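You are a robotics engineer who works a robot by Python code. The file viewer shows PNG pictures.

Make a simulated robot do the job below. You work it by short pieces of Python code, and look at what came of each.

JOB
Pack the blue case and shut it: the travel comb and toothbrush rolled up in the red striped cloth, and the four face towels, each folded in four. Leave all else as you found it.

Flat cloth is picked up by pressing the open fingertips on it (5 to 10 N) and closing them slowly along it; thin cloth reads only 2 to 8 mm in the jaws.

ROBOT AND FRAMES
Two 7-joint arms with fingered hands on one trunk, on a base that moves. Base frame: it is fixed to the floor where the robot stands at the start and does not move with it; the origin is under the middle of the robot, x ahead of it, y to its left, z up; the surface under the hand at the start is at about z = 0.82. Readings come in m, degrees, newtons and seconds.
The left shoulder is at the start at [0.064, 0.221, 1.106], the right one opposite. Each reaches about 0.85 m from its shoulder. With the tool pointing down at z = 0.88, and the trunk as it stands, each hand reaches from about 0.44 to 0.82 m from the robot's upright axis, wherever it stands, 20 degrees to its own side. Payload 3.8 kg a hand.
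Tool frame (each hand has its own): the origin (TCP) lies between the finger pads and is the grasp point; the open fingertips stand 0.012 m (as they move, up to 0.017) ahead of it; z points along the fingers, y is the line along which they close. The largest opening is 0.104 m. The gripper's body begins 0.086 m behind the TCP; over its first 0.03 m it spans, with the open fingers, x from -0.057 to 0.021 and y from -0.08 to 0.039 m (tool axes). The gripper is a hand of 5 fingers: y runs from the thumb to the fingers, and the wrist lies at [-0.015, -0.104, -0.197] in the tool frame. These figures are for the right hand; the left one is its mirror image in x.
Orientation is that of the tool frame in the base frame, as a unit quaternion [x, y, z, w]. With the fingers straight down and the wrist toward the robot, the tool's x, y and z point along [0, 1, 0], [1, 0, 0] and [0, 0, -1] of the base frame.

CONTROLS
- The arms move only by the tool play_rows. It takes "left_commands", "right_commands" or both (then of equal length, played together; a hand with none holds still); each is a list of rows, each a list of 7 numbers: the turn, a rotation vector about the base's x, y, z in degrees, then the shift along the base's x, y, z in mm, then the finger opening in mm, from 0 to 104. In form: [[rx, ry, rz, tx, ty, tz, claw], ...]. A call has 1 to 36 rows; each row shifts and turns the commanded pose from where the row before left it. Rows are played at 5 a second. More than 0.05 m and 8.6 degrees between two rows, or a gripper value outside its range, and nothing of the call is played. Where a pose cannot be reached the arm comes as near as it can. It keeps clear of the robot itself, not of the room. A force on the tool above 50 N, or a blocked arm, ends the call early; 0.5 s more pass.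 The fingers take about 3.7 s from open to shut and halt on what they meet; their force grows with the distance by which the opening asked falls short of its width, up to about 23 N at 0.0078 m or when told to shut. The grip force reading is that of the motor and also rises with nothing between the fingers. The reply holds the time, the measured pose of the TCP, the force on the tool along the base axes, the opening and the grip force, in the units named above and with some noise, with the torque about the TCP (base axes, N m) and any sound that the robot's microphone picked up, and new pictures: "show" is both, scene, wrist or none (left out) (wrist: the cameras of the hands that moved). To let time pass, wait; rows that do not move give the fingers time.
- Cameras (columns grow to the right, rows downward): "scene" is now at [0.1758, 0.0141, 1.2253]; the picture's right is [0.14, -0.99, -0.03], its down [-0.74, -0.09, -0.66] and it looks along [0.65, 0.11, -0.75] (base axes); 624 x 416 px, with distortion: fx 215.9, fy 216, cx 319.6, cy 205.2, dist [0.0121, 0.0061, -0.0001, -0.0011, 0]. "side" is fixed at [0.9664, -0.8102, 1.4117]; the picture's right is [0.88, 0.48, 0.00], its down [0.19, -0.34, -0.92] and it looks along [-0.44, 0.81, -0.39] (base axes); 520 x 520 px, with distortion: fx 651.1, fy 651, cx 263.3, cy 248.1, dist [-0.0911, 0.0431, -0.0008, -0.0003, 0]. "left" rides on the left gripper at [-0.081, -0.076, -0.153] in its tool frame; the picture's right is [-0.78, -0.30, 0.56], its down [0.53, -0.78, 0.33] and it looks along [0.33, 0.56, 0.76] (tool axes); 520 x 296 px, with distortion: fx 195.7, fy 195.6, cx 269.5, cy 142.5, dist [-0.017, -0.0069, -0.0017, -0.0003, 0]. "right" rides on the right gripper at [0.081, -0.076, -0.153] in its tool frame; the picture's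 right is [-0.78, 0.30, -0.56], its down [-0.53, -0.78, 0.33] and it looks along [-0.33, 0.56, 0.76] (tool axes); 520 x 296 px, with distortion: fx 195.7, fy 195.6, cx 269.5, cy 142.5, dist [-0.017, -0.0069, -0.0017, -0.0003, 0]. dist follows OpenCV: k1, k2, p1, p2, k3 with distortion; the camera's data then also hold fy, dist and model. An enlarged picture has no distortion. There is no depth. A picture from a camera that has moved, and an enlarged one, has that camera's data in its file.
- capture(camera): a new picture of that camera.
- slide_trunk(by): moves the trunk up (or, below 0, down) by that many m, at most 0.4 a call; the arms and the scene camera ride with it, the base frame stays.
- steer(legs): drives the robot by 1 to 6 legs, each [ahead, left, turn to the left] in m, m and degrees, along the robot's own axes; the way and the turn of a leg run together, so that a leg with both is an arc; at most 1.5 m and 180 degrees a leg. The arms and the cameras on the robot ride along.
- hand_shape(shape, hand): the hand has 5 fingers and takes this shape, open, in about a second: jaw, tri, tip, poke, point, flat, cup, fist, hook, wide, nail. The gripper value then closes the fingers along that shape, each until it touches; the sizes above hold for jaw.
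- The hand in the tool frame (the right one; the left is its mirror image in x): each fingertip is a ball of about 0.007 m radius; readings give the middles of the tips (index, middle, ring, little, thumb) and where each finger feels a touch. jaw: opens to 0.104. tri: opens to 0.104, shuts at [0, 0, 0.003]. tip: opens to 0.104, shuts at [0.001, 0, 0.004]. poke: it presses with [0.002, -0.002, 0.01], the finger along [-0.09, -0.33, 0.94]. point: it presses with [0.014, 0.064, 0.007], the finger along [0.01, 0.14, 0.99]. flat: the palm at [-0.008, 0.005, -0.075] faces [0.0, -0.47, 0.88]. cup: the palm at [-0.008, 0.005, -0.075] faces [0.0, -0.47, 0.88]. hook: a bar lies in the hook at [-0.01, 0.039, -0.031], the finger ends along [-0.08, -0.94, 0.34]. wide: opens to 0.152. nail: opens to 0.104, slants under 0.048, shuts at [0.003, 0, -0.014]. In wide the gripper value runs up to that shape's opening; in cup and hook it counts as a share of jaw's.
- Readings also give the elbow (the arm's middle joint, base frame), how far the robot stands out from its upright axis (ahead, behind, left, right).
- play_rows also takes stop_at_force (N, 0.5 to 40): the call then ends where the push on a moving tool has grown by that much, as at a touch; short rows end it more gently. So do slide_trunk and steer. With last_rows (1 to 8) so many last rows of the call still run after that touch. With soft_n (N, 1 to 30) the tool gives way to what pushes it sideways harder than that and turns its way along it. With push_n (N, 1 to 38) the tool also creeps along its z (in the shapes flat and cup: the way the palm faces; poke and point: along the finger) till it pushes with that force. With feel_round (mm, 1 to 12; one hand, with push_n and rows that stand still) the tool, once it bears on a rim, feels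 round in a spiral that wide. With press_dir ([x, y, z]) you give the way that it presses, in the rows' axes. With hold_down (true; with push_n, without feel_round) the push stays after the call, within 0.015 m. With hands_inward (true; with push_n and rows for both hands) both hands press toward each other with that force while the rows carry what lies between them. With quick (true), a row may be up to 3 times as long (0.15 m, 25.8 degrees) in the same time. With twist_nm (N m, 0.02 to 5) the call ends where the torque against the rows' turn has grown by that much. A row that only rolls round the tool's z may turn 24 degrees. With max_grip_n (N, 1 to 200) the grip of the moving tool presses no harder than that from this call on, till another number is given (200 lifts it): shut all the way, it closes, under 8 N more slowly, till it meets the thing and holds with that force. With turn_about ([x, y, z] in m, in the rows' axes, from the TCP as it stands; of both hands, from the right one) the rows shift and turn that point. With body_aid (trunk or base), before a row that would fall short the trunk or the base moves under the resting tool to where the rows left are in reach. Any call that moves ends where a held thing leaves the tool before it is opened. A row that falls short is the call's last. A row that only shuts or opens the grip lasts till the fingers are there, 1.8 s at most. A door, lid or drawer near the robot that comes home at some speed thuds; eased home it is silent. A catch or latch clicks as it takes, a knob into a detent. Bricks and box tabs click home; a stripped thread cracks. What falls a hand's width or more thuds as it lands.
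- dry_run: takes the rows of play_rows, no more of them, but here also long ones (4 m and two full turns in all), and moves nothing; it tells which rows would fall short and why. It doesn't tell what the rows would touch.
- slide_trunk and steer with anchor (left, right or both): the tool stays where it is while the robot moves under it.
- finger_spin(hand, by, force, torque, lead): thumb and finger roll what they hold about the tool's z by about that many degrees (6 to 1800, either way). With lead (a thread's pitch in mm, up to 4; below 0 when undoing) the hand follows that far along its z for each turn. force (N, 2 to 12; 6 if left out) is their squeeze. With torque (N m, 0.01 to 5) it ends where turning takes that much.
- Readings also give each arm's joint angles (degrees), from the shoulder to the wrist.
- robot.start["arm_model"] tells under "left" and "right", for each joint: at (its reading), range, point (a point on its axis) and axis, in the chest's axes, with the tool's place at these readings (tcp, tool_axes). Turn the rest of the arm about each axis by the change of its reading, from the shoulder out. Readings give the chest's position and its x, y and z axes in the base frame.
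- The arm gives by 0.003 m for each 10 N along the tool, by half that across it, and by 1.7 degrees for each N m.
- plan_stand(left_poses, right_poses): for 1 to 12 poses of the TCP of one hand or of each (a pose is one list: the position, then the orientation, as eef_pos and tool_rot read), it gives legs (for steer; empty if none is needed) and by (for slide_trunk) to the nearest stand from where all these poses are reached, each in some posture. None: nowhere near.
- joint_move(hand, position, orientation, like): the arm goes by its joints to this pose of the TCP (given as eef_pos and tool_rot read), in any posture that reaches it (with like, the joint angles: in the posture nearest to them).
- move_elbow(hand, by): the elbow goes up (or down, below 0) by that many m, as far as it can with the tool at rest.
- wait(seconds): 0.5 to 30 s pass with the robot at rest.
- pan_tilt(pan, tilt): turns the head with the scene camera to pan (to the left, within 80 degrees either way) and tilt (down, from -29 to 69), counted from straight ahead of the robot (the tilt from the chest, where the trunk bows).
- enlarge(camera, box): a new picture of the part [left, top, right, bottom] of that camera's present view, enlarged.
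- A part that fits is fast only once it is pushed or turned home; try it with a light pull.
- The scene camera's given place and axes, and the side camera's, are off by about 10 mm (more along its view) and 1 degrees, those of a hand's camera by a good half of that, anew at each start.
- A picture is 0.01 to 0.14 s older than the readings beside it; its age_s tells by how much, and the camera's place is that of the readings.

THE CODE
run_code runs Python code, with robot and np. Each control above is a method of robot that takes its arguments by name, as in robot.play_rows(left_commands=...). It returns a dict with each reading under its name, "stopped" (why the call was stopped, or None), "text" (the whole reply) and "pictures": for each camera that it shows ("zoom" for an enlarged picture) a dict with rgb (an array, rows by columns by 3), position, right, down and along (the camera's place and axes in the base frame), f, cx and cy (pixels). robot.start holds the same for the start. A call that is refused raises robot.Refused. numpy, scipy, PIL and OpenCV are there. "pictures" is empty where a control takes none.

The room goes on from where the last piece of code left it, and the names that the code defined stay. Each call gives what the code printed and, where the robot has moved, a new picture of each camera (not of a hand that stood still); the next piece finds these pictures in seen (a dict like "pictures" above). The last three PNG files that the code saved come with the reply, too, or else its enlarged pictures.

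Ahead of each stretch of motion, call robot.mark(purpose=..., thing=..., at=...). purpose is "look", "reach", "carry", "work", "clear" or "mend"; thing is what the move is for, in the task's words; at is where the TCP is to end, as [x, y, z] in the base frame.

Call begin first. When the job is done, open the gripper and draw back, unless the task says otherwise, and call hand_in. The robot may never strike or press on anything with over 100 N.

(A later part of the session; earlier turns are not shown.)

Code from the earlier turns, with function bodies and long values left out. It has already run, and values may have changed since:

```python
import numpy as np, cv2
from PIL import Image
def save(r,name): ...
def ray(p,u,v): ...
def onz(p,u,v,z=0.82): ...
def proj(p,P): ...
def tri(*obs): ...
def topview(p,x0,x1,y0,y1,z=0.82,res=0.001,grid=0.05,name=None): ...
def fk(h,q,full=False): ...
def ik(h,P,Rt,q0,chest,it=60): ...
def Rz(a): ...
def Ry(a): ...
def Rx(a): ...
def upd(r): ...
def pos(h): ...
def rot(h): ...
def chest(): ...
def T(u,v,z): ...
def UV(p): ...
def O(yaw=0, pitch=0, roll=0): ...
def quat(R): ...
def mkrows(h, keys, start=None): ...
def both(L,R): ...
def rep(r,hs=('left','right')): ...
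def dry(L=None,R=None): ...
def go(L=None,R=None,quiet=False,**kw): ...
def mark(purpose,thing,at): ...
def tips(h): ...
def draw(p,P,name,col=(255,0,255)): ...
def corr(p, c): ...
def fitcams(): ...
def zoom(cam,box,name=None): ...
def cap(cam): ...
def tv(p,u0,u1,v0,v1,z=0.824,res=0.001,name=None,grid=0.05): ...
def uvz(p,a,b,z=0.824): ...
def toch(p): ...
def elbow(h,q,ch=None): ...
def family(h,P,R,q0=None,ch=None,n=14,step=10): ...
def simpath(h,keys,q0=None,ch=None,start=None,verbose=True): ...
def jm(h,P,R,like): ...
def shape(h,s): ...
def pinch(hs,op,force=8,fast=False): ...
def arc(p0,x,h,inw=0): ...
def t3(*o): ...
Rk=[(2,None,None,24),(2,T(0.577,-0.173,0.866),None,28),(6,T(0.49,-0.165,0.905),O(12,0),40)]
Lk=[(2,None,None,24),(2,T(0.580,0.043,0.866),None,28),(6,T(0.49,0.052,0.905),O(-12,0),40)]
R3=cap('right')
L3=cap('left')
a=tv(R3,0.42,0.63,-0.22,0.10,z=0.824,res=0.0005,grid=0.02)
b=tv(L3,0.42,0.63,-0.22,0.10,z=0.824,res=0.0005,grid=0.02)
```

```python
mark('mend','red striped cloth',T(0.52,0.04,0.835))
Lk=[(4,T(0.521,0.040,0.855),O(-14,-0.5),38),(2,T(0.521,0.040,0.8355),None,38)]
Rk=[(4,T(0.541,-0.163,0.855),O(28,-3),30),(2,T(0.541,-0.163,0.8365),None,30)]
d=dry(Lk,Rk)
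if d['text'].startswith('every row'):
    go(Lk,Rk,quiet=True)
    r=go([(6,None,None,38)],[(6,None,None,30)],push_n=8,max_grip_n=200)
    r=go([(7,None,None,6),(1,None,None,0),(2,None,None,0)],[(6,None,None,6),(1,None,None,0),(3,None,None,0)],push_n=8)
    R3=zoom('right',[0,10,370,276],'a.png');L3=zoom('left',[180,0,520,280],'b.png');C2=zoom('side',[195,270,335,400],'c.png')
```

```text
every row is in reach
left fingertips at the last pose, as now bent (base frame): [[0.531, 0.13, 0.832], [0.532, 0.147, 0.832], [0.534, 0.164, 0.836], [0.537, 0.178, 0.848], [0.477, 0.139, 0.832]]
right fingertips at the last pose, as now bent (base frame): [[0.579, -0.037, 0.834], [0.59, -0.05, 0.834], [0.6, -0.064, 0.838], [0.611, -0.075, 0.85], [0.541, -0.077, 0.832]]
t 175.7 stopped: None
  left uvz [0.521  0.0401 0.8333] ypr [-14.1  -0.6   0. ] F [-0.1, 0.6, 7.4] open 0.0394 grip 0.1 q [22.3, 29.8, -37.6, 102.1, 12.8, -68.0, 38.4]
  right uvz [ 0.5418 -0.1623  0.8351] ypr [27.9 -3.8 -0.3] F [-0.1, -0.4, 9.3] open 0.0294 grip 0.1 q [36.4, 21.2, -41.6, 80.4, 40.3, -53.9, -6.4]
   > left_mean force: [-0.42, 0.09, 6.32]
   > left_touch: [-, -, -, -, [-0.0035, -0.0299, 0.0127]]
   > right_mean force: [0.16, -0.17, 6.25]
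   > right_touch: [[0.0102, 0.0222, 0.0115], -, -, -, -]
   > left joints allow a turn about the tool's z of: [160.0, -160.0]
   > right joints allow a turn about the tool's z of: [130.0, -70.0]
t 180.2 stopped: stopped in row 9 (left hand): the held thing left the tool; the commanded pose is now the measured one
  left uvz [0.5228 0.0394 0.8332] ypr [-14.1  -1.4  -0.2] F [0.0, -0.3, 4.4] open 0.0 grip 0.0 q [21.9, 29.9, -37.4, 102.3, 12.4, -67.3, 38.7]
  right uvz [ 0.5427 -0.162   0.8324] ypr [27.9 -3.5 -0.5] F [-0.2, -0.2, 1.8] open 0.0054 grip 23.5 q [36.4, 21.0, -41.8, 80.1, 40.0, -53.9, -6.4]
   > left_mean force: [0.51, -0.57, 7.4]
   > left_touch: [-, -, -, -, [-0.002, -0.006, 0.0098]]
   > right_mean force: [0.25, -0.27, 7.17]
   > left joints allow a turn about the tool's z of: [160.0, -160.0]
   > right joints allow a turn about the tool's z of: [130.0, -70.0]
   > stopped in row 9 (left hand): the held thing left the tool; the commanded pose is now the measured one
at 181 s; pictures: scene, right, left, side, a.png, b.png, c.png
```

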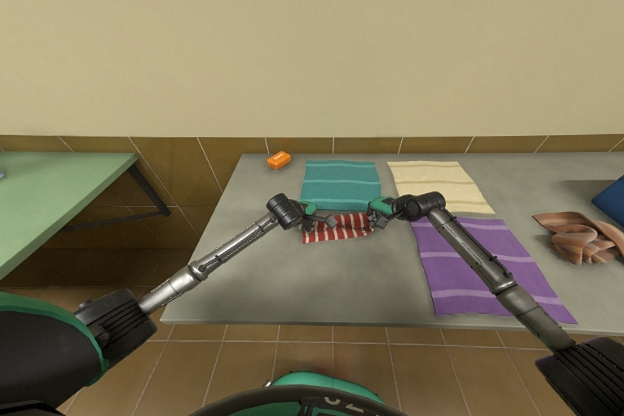

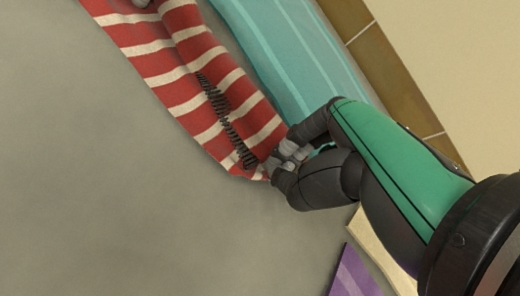

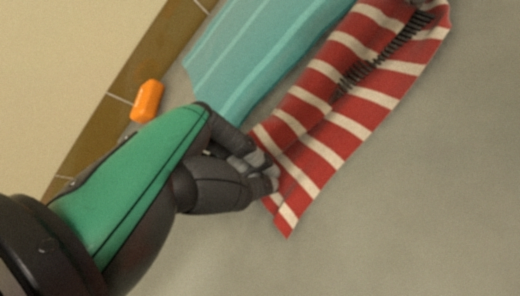

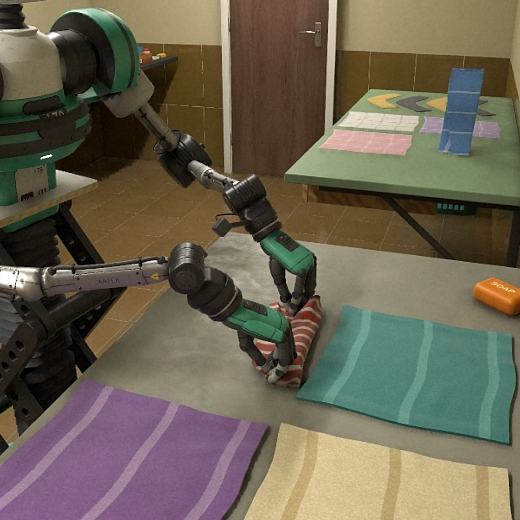

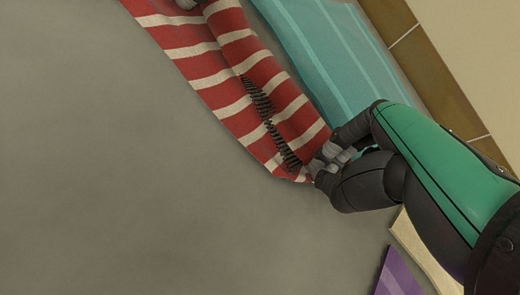

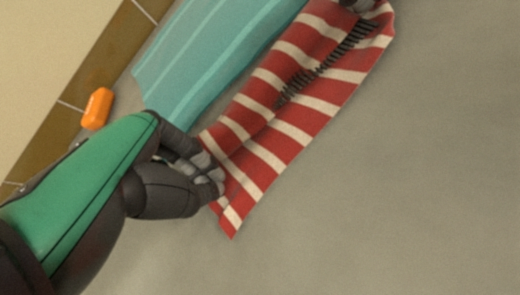

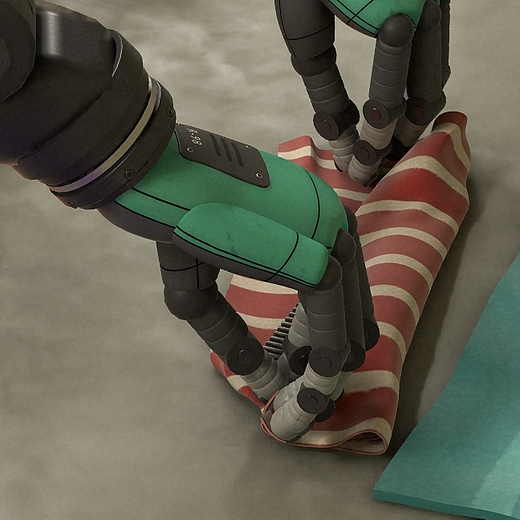

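```python
mark('mend','red striped cloth',T(0.50,0.025,0.865))
Lk=[(2,pos('left')+[0,0,0.022],None,14),(7,T(0.498,0.027,0.868),O(-68,0),48)]
go(Lk)
L3=cap('left');C4=zoom('scene',[290,200,400,270],'a.png')
b=tv(L3,0.42,0.63,-0.22,0.10,z=0.824,res=0.0005,grid=0.02);a=tv(C4,0.42,0.63,-0.22,0.10,z=0.824,res=0.0005,grid=0.02)
Image.fromarray(np.vstack([a,b])).save('b.png')
```

```text
t 183.7 stopped: None
  left uvz [0.4982 0.0268 0.8648] ypr [-67.8   0.1   0. ] F [-0.1, -0.1, 0.1] open 0.0464 grip 0.1 q [32.9, 39.6, -41.4, 97.7, 62.4, -61.3, -23.6]
   > left joints allow a turn about the tool's z of: [150.0, -140.0]
at 184 s; pictures: scene, left, side, a.png, b.png
```

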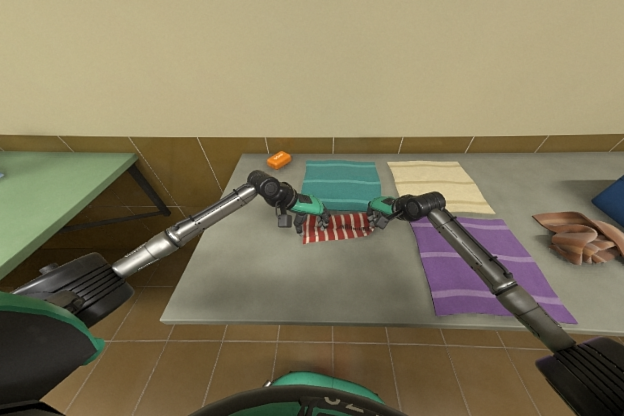

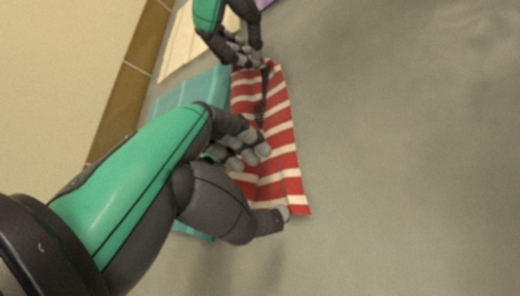

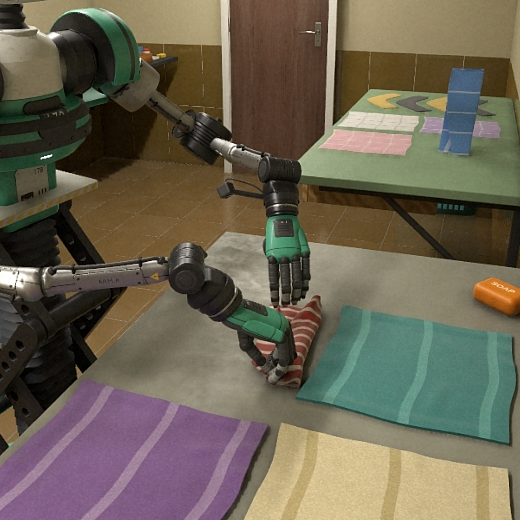

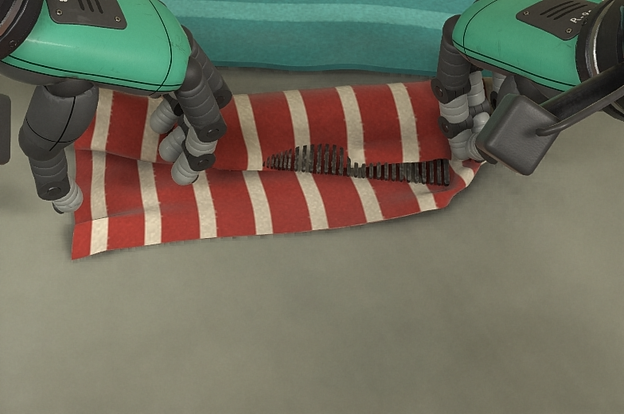

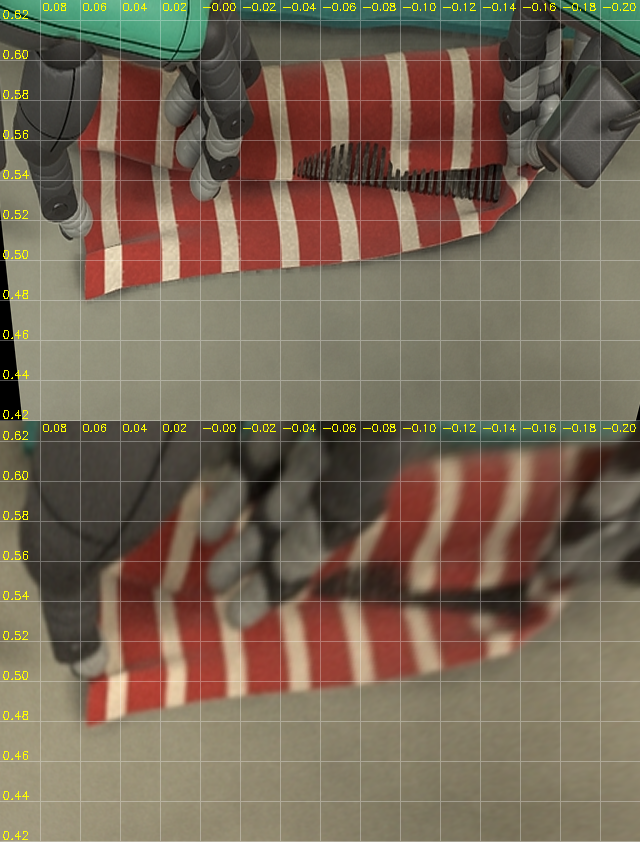

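```python
mark('mend','red striped cloth',T(0.503,0.014,0.835))
go([(4,T(0.503,0.014,0.8355),O(-80,-0.5),48)],quiet=True)
r=pinch(('left',),48,force=8)
L3=zoom('left',[180,40,420,280],'b.png');C4=zoom('scene',[290,200,400,270],'a.png')
```

```text
t 186.7 stopped: None
  left uvz [0.5032 0.0134 0.8339] ypr [-80.4  -0.7   0.2] F [-1.2, 0.7, 8.1] open 0.0474 grip 0.1 q [35.8, 34.5, -43.8, 86.5, 70.7, -61.8, -43.5]
   > left_mean force: [-0.9, 0.41, 6.54]
   > left_touch: [[-0.0091, 0.0323, 0.0121], -, -, -, -]
   > right_mean force: [0.19, -0.12, 2.45]
   > left joints allow a turn about the tool's z of: [130.0, -170.0]
t 190.0 stopped: None
  left uvz [0.5036 0.0111 0.8341] ypr [-80.4  -0.9   0.2] F [1.0, -2.7, 9.3] open 0.0083 grip 23.0 q [35.9, 34.3, -43.8, 86.3, 70.7, -61.7, -43.5]
   > left_mean force: [1.22, -3.23, 7.83]
   > right_mean force: [-0.98, 1.79, 2.76]
   > left joints allow a turn about the tool's z of: [130.0, -170.0]
at 190 s; pictures: scene, left, side, b.png, a.png
```

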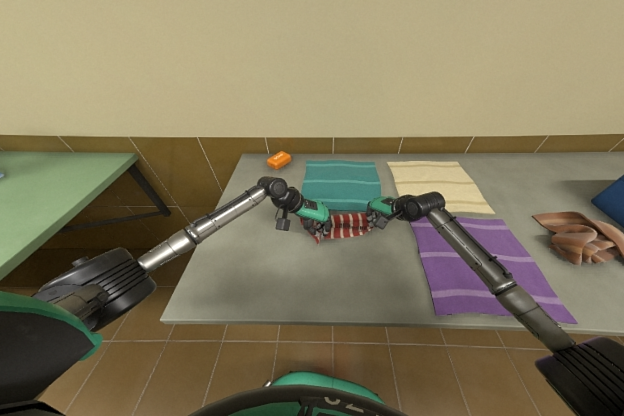

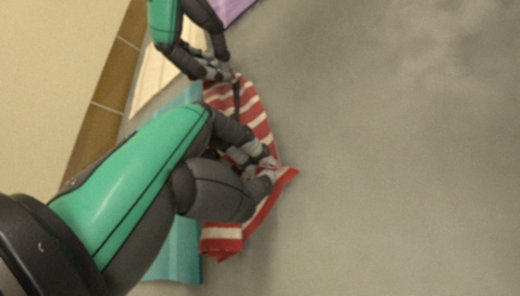

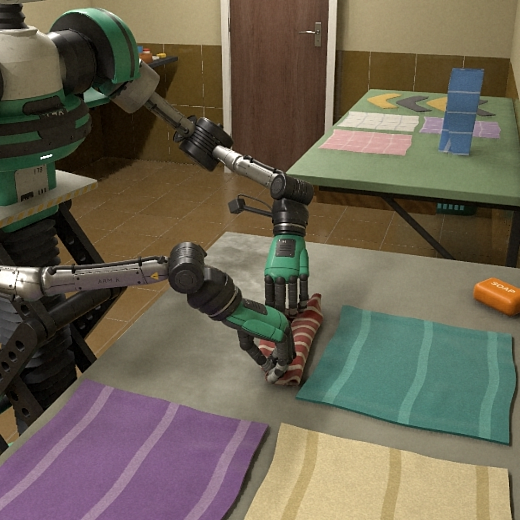

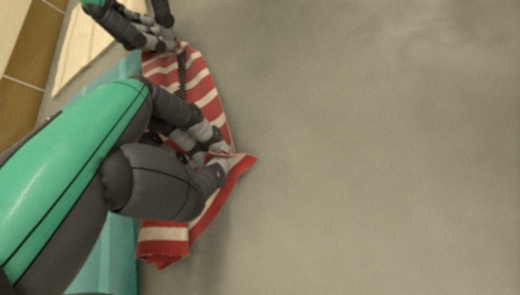

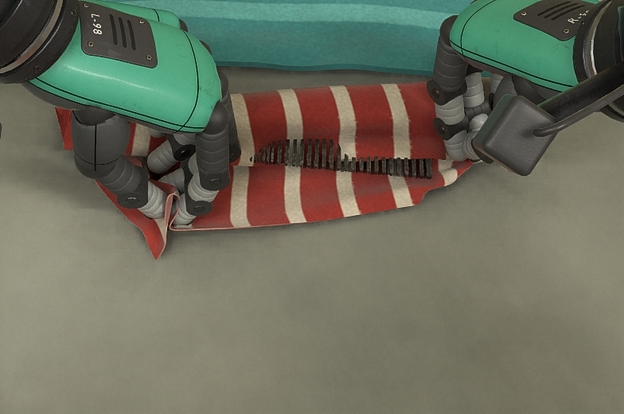

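```python
mark('mend','red striped cloth',T(0.45,0.012,0.96))
Lk=[(4,T(0.465,0.014,0.865),O(-72,0),0),(7,T(0.445,0.016,0.96),O(-60,0),0)]
Rk=[(4,T(0.485,-0.158,0.865),O(28,0),0),(7,T(0.455,-0.160,0.96),O(28,0),0)]
go(Lk,Rk)
C4=zoom('scene',[280,170,420,290],'a.png');C2=zoom('side',[160,220,340,410],'c.png')
```

```text
t 192.8 stopped: None
  left uvz [0.4444 0.0183 0.9555] ypr [-59.7   0.7  -0.1] F [0.6, -3.1, -0.3] open 0.0035 grip 22.8 q [32.4, 44.6, -37.3, 119.5, 55.5, -72.4, 0.8]
  right uvz [ 0.4554 -0.1614  0.959 ] ypr [28.   0.3  0. ] F [-0.6, 2.6, -0.2] open 0.0035 grip 23.1 q [34.8, 31.6, -36.3, 111.9, 42.7, -78.3, 7.6]
   > left joints allow a turn about the tool's z of: [180.0, -80.0]
   > right joints allow a turn about the tool's z of: [90.0, -180.0]
at 193 s; pictures: scene, right, left, side, a.png, c.png
```

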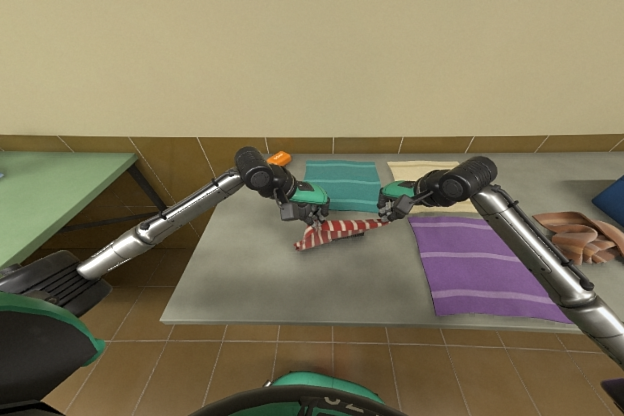

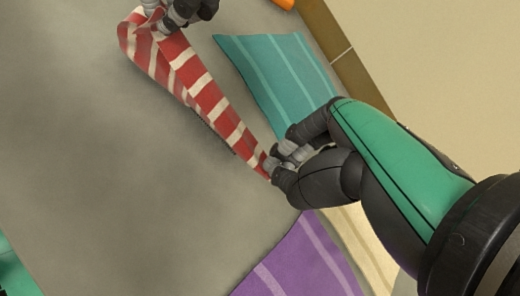

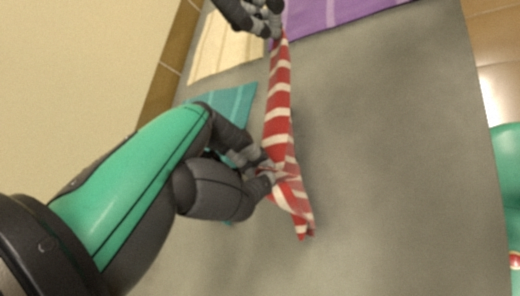

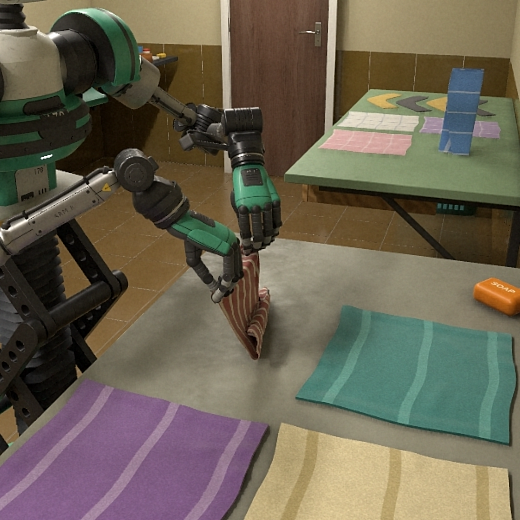

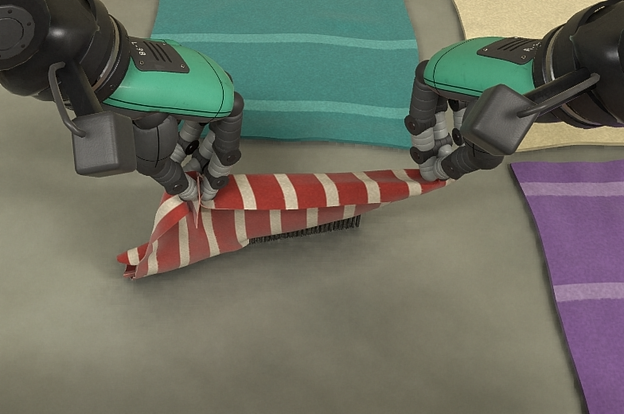

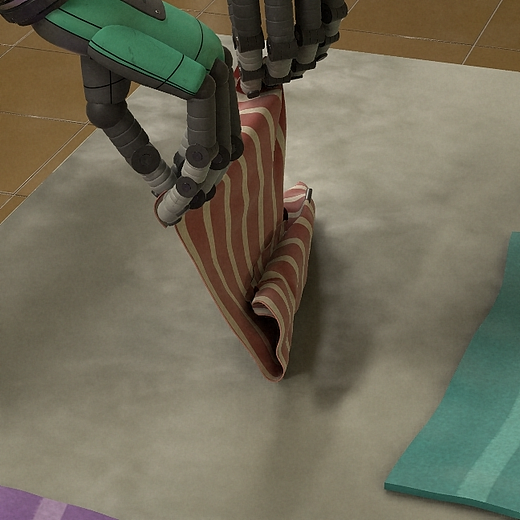

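```python
mark('mend','red striped cloth',T(0.445,0.012,1.04))
Lk=[(7,T(0.445,0.013,1.035),O(-55,0),0)]
Rk=[(7,T(0.452,-0.158,1.035),O(28,0),0)]
go(Lk,Rk)
C4=zoom('scene',[280,150,420,290],'a.png');C2=zoom('side',[160,200,340,410],'c.png');R3=zoom('right',[60,20,330,240],'b.png')
```

```text
t 195.0 stopped: None
  left uvz [0.4447 0.014  1.0347] ypr [-55.   -0.2   0.1] F [-0.2, -0.3, -0.2] open 0.0026 grip 23.1 q [40.9, 42.6, -34.2, 123.6, 57.8, -83.2, 10.1]
  right uvz [ 0.452  -0.158   1.0349] ypr [28.1  0.3 -0.1] F [0.0, -0.1, -0.1] open 0.0035 grip 22.8 q [42.9, 29.8, -33.8, 115.0, 47.3, -88.9, 10.8]
   > left joints allow a turn about the tool's z of: [190.0, -60.0]
   > right joints allow a turn about the tool's z of: [60.0, -180.0]
at 196 s; pictures: scene, right, left, side, a.png, c.png, b.png
```

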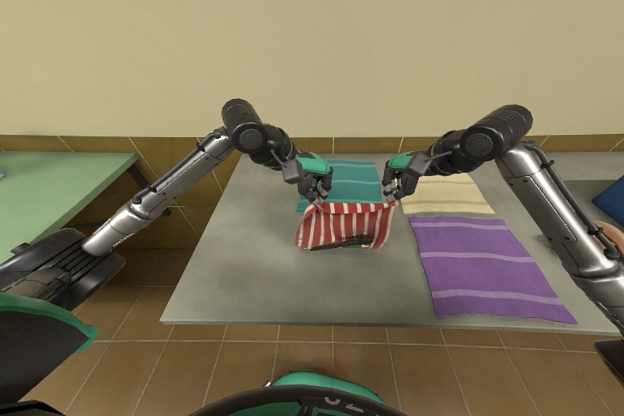

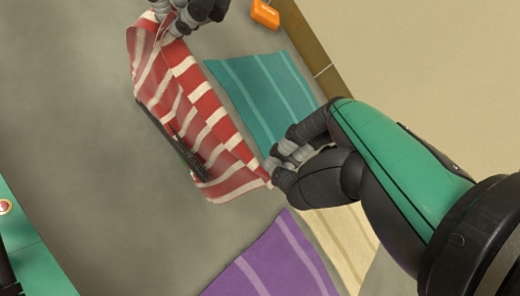

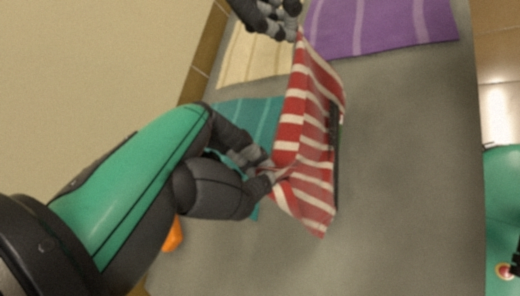

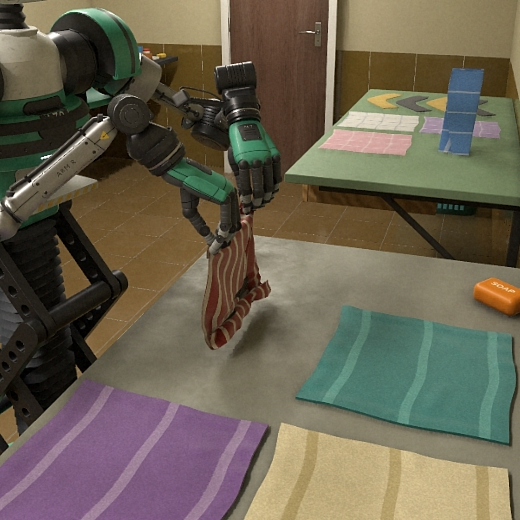

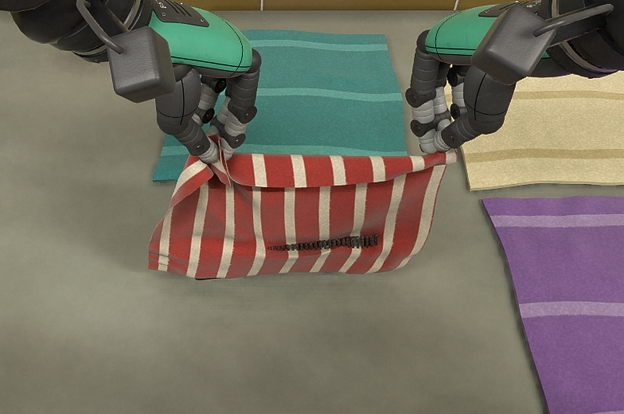

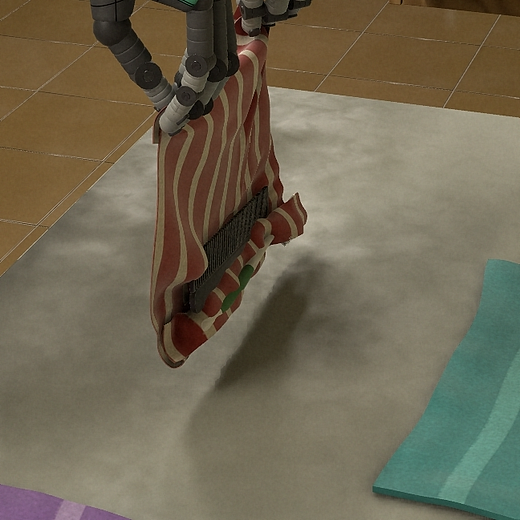

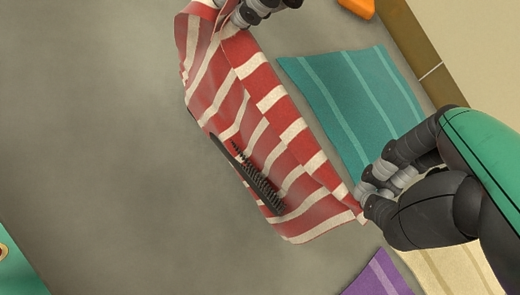

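```python
C4=zoom('scene',[285,185,405,265],'a.png');C2=zoom('side',[180,255,290,365],'c.png');R3=zoom('right',[120,70,270,220],'b.png')
```

```text
at 198 s; pictures: a.png, c.png, b.png
```

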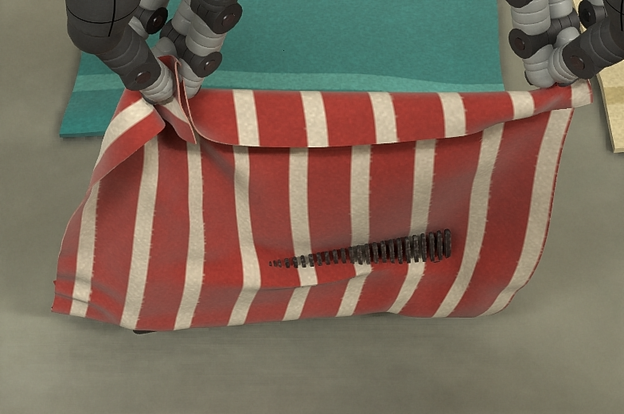

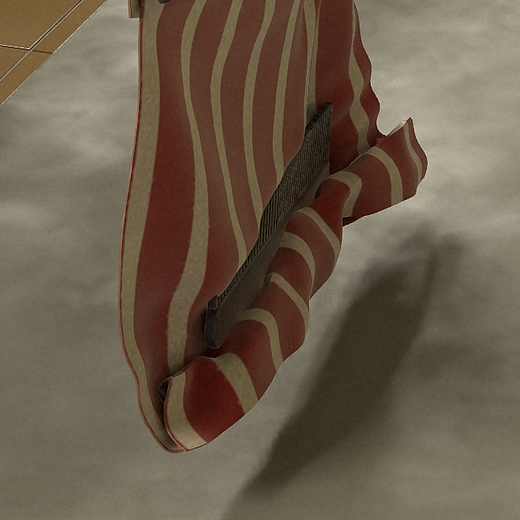

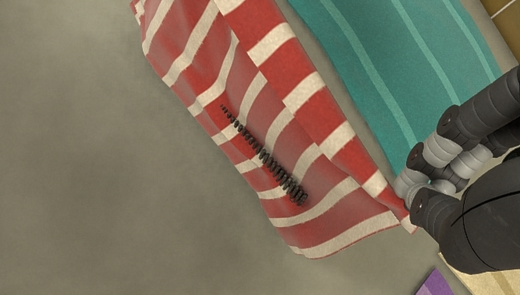

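```python
mark('mend','red striped cloth',T(0.335,0.012,0.845))
wp=[(5,0.515,1.025),(4,0.505,0.975),(4,0.43,0.915),(4,0.355,0.868),(3,0.33,0.85)]
Lk=[(n,T(u,0.013,z),O(-55,0),0) for n,u,z in wp]
Rk=[(n,T(u+0.007,-0.158,z),O(28,0),0) for n,u,z in wp]
d=dry(Lk,Rk)
if d['text'].startswith('every row'):
    go(Lk,Rk)
    C4=zoom('scene',[280,200,420,320],'a.png');C2=zoom('side',[140,250,340,420],'c.png');R3=zoom('right',[60,0,330,220],'b.png')
```

```text
every row is in reach
left fingertips at the last pose, as now bent (base frame): [[0.329, 0.063, 0.845], [0.335, 0.077, 0.847], [0.344, 0.092, 0.85], [0.355, 0.101, 0.862], [0.322, 0.073, 0.851]]
right fingertips at the last pose, as now bent (base frame): [[0.363, -0.082, 0.847], [0.374, -0.096, 0.847], [0.381, -0.112, 0.85], [0.391, -0.122, 0.862], [0.363, -0.09, 0.852]]
t 202.7 stopped: None
  left uvz [0.3306 0.0127 0.8499] ypr [-55.2   0.   -0.4] F [0.0, -0.4, 0.0] open 0.0026 grip 23.1 q [9.2, 48.9, -44.5, 131.1, 28.7, -59.3, 15.8]
  right uvz [ 0.3368 -0.158   0.8499] ypr [27.7 -0.3  0.1] F [0.4, -0.2, 0.1] open 0.0035 grip 22.9 q [7.7, 44.6, -37.7, 126.7, 29.0, -61.3, 14.0]
   > left joints allow a turn about the tool's z of: [220.0, -100.0]
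   > right joints allow a turn about the tool's z of: [110.0, -210.0]
at 203 s; pictures: scene, right, left, side, a.png, c.png, b.png
```

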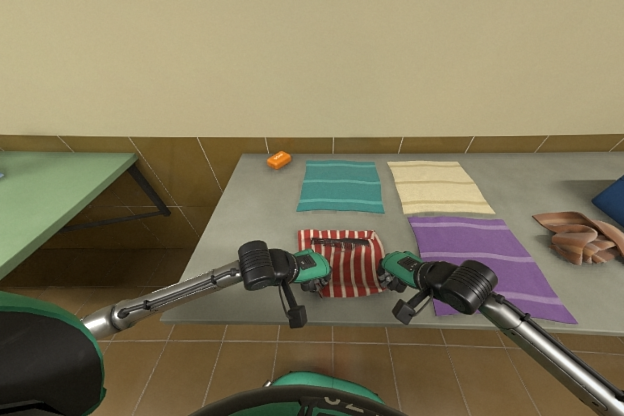

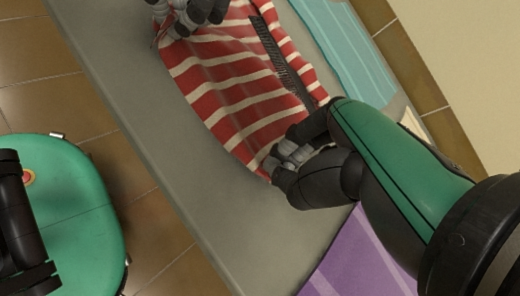

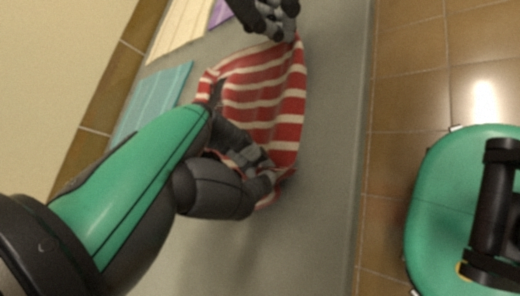

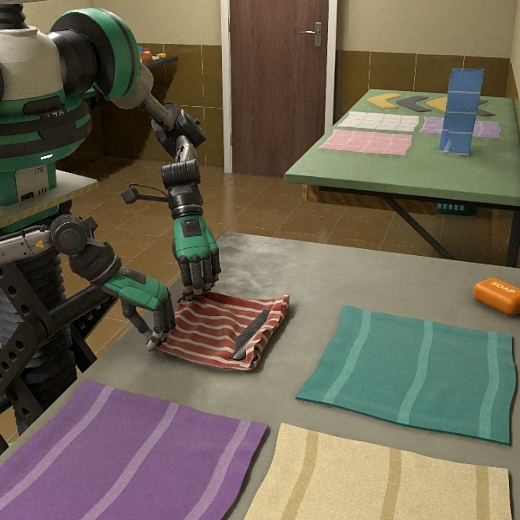

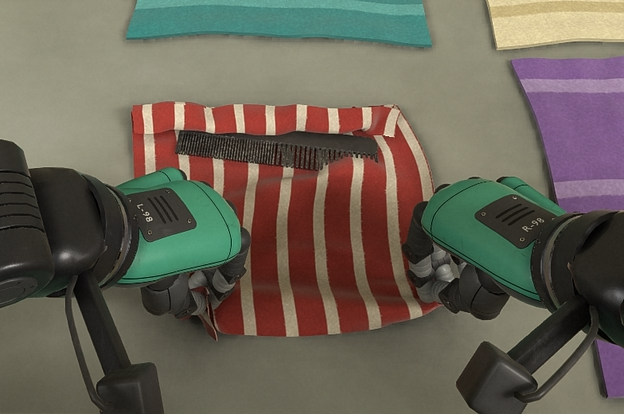

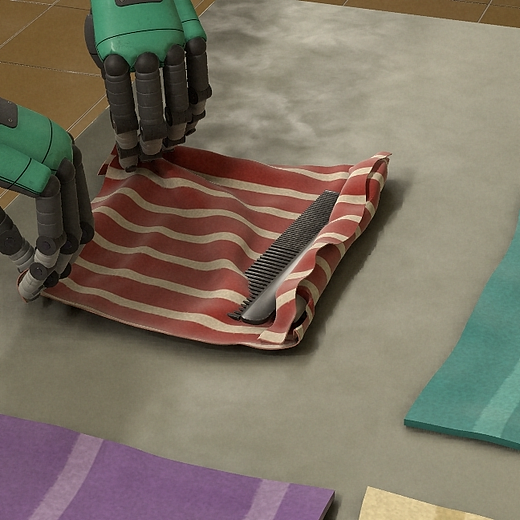

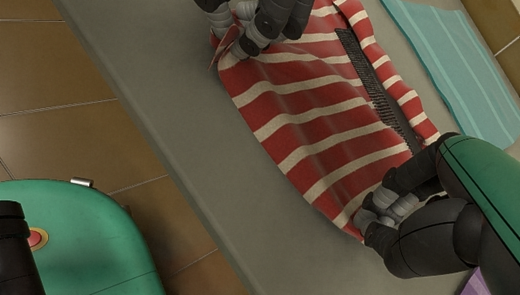

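```python
C4=zoom('scene',[292,220,392,262],'a.png');C2=zoom('side',[215,285,305,380],'c.png');R3=zoom('right',[225,0,345,120],'b.png')
```

```text
at 203 s; pictures: a.png, c.png, b.png
```

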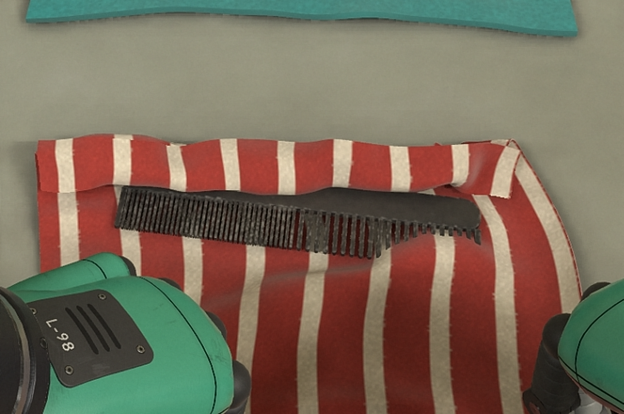

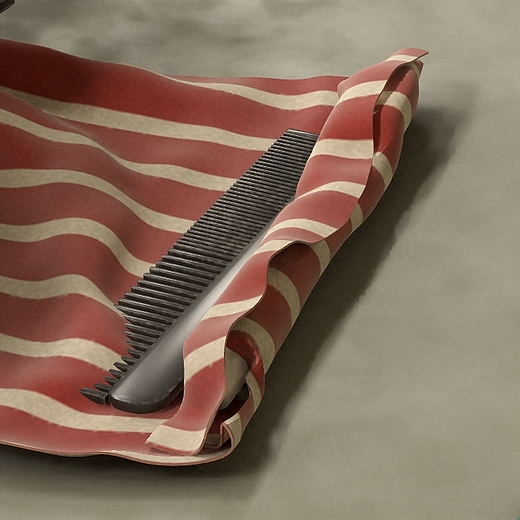

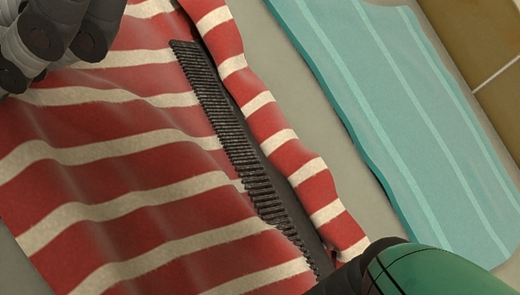

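```python
mark('mend','travel comb',T(0.46,-0.07,0.87))
Lk=[(2,T(0.338,0.016,0.838),None,0),(3,T(0.338,0.022,0.838),None,40),(3,T(0.345,0.03,0.875),O(-52,0),44),(7,T(0.462,-0.075,0.875),O(-35,0),0)]
Rk=[(2,T(0.342,-0.160,0.840),O(28,0),0)]
d=dry(Lk,Rk)
if d['text'].startswith('every row'):
    go(Lk,Rk)
    C4=zoom('scene',[280,200,420,320],'a.png');C2=zoom('side',[140,250,340,420],'c.png');R3=cap('right');L3=cap('left')
    a=tv(R3,0.28,0.55,-0.22,0.10,z=0.825,res=0.0006,grid=0.02);b=tv(L3,0.28,0.55,-0.22,0.10,z=0.825,res=0.0006,grid=0.02)
    Image.fromarray(np.hstack([a,b])).save('b.png')
```

```text
every row is in reach
left fingertips at the last pose, as now bent (base frame): [[0.478, 0.005, 0.87], [0.478, 0.02, 0.872], [0.482, 0.037, 0.875], [0.489, 0.049, 0.887], [0.468, 0.011, 0.876]]
right fingertips at the last pose, as now bent (base frame): [[0.369, -0.083, 0.837], [0.38, -0.097, 0.837], [0.386, -0.113, 0.84], [0.397, -0.123, 0.852], [0.369, -0.091, 0.842]]
t 206.9 stopped: None
  left uvz [ 0.4614 -0.0748  0.875 ] ypr [-35.1  -0.1   0.5] F [0.0, -0.1, 0.1] open 0.0 grip 7.0 q [28.5, 21.5, -46.2, 106.1, 17.4, -73.8, 26.8]
  right uvz [ 0.3425 -0.1596  0.8401] ypr [28.2 -0.1 -0.3] F [0.0, -0.1, 0.0] open 0.0035 grip 23.0 q [8.4, 43.9, -38.5, 124.4, 29.2, -60.1, 12.6]
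   > left joints allow a turn about the tool's z of: [190.0, -90.0]
   > right joints allow a turn about the tool's z of: [110.0, -180.0]
at 207 s; pictures: scene, right, left, side, a.png, c.png, b.png
```

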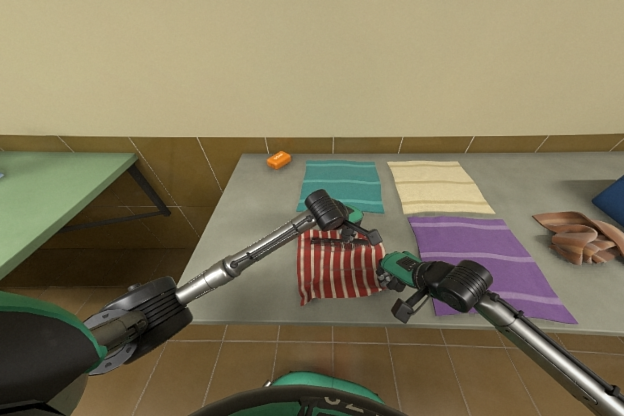

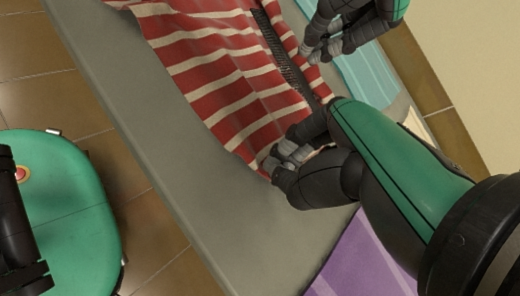

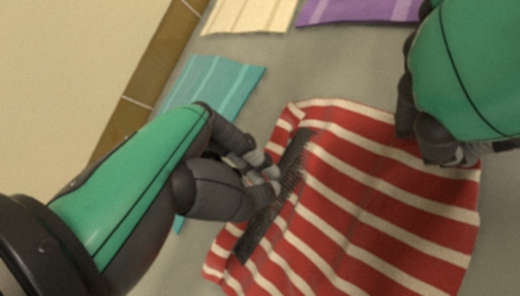

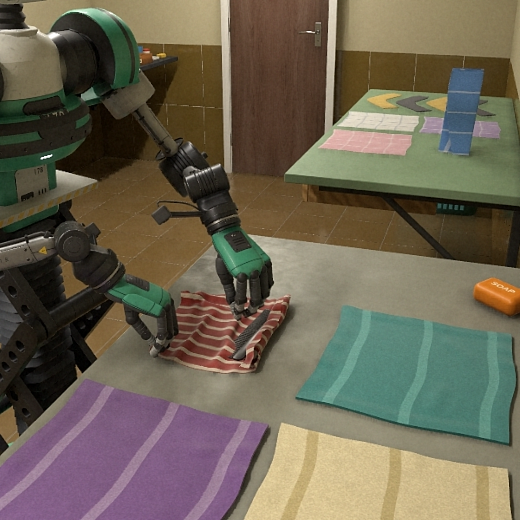

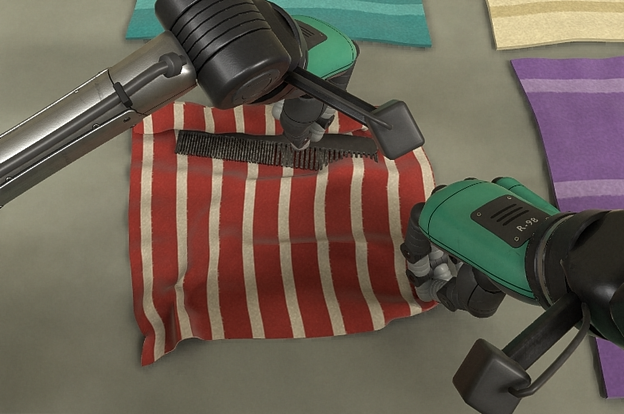

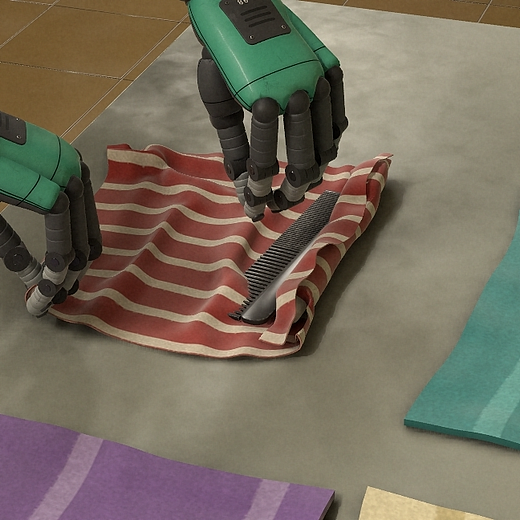

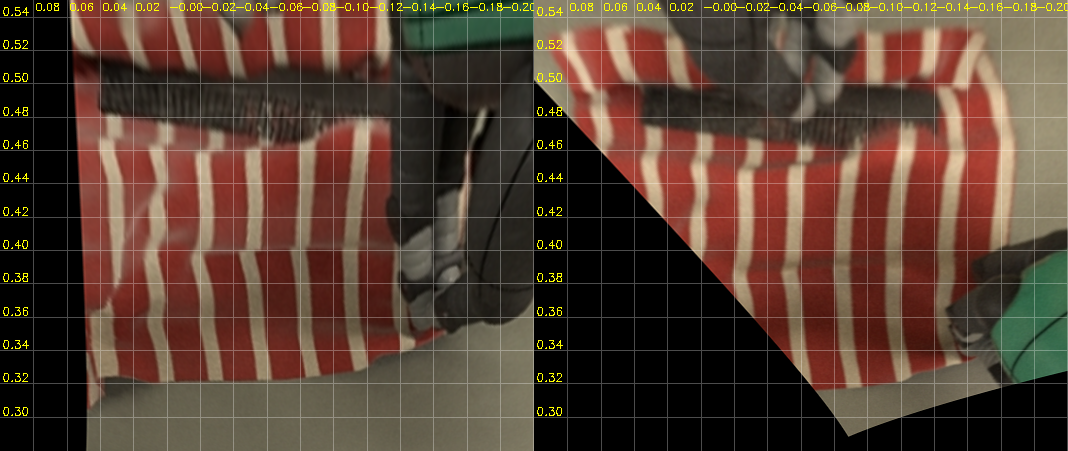

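```python
mark('mend','travel comb',T(0.441,-0.073,0.8345))
Lk=[(3,T(0.441,-0.073,0.852),O(-18,0),0),(3,T(0.441,-0.073,0.8345),None,0)]
d=dry(Lk)
if d['text'].startswith('every row'):
    go(Lk)
    Lk=[(5,T(0.447,-0.073,0.8345),None,0)]
    Rk=[(5,T(0.313,-0.163,0.846),None,0)]
    d=dry(Lk,Rk)
    go(Lk,Rk)
    C4=zoom('scene',[280,200,420,320],'a.png');C2=zoom('side',[180,270,320,400],'c.png');L3=zoom('left',[200,60,440,290],'b.png')
```

```text
every row is in reach
left fingertips at the last pose, as now bent (base frame): [[0.45, 0.004, 0.83], [0.452, 0.021, 0.831], [0.454, 0.037, 0.834], [0.458, 0.053, 0.846], [0.439, 0.012, 0.832]]
t 208.6 stopped: None
  left uvz [ 0.4414 -0.0736  0.8344] ypr [-17.9  -0.3  -0.2] F [-0.1, -0.1, 0.1] open 0.0 grip 22.7 q [22.0, 17.8, -48.8, 105.1, 0.4, -76.7, 45.4]
   > left joints allow a turn about the tool's z of: [210.0, -70.0]
every row is in reach
left fingertips at the last pose, as now bent (base frame): [[0.455, 0.005, 0.831], [0.456, 0.023, 0.832], [0.456, 0.039, 0.835], [0.46, 0.055, 0.846], [0.452, 0.013, 0.834]]
right fingertips at the last pose, as now bent (base frame): [[0.34, -0.092, 0.843], [0.351, -0.105, 0.843], [0.358, -0.122, 0.846], [0.368, -0.131, 0.858], [0.34, -0.1, 0.848]]
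t 210.1 stopped: None
  left uvz [ 0.4467 -0.0728  0.8341] ypr [-18.   -0.2  -0.3] F [-1.4, -1.4, 1.1] open 0.0 grip 23.4 q [22.5, 17.7, -48.4, 104.3, 1.0, -76.2, 44.9]
  right uvz [ 0.3133 -0.1634  0.8461] ypr [28.3 -0.1 -0.3] F [1.0, 0.8, 0.0] open 0.0035 grip 23.0 q [3.3, 48.3, -36.8, 130.2, 27.7, -59.1, 15.2]
   > left joints allow a turn about the tool's z of: [210.0, -70.0]
   > right joints allow a turn about the tool's z of: [110.0, -180.0]
at 210 s; pictures: scene, right, left, side, a.png, c.png, b.png
```

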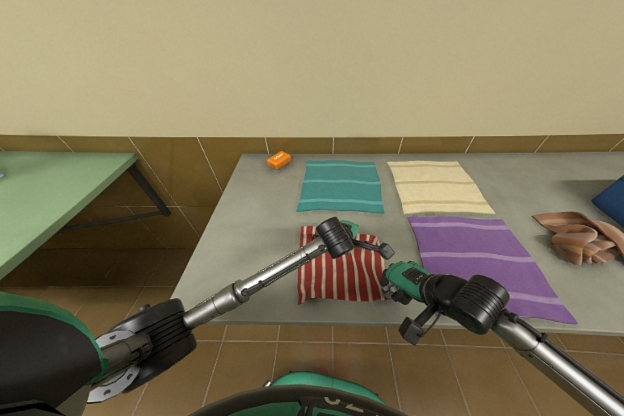

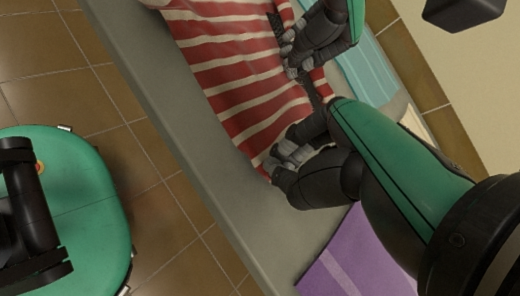

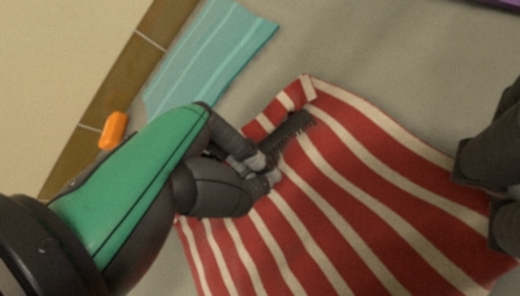

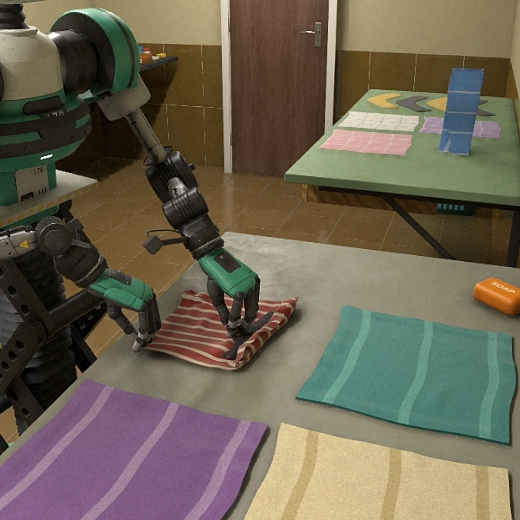

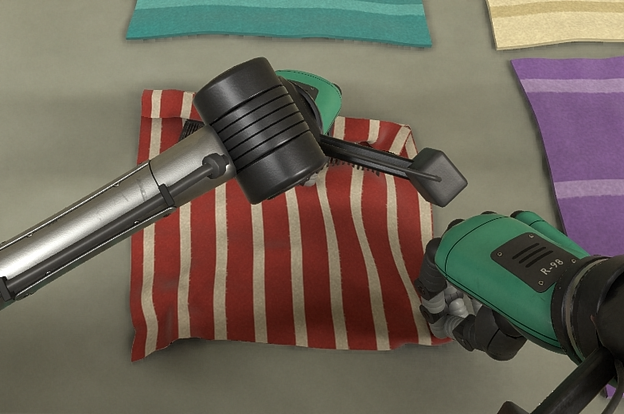

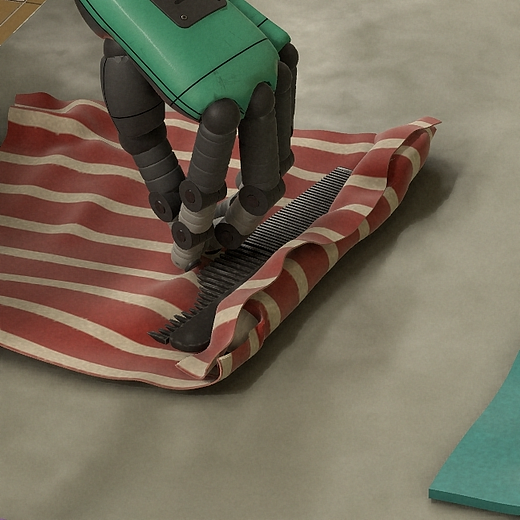

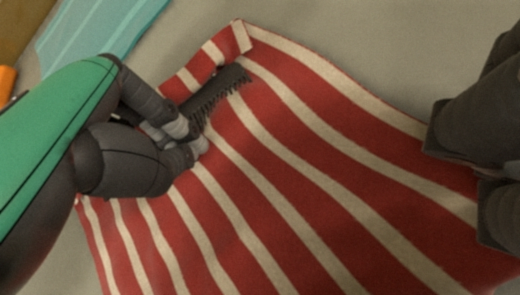

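```python
mark('mend','travel comb',T(0.47,-0.03,0.885))
go([(2,T(0.445,-0.07,0.855),None,0),(4,T(0.475,-0.03,0.89),O(-25,0),0)])
C4=zoom('scene',[292,215,392,265],'a.png');C2=zoom('side',[205,280,305,380],'c.png');R3=cap('right');L3=cap('left')
a=tv(R3,0.40,0.56,-0.20,0.09,z=0.829,res=0.0004,grid=0.02);b=tv(L3,0.40,0.56,-0.20,0.09,z=0.829,res=0.0004,grid=0.02)
Image.fromarray(np.vstack([a,b])).save('b.png')
```

```text
t 212.0 stopped: None
  left uvz [ 0.4755 -0.0296  0.8905] ypr [-24.6   0.1   0.2] F [0.0, -0.3, 0.0] open 0.0 grip 2.8 q [26.0, 24.7, -41.2, 110.8, 14.8, -78.8, 33.2]
   > left joints allow a turn about the tool's z of: [200.0, -80.0]
at 212 s; pictures: scene, left, side, a.png, c.png, b.png
```

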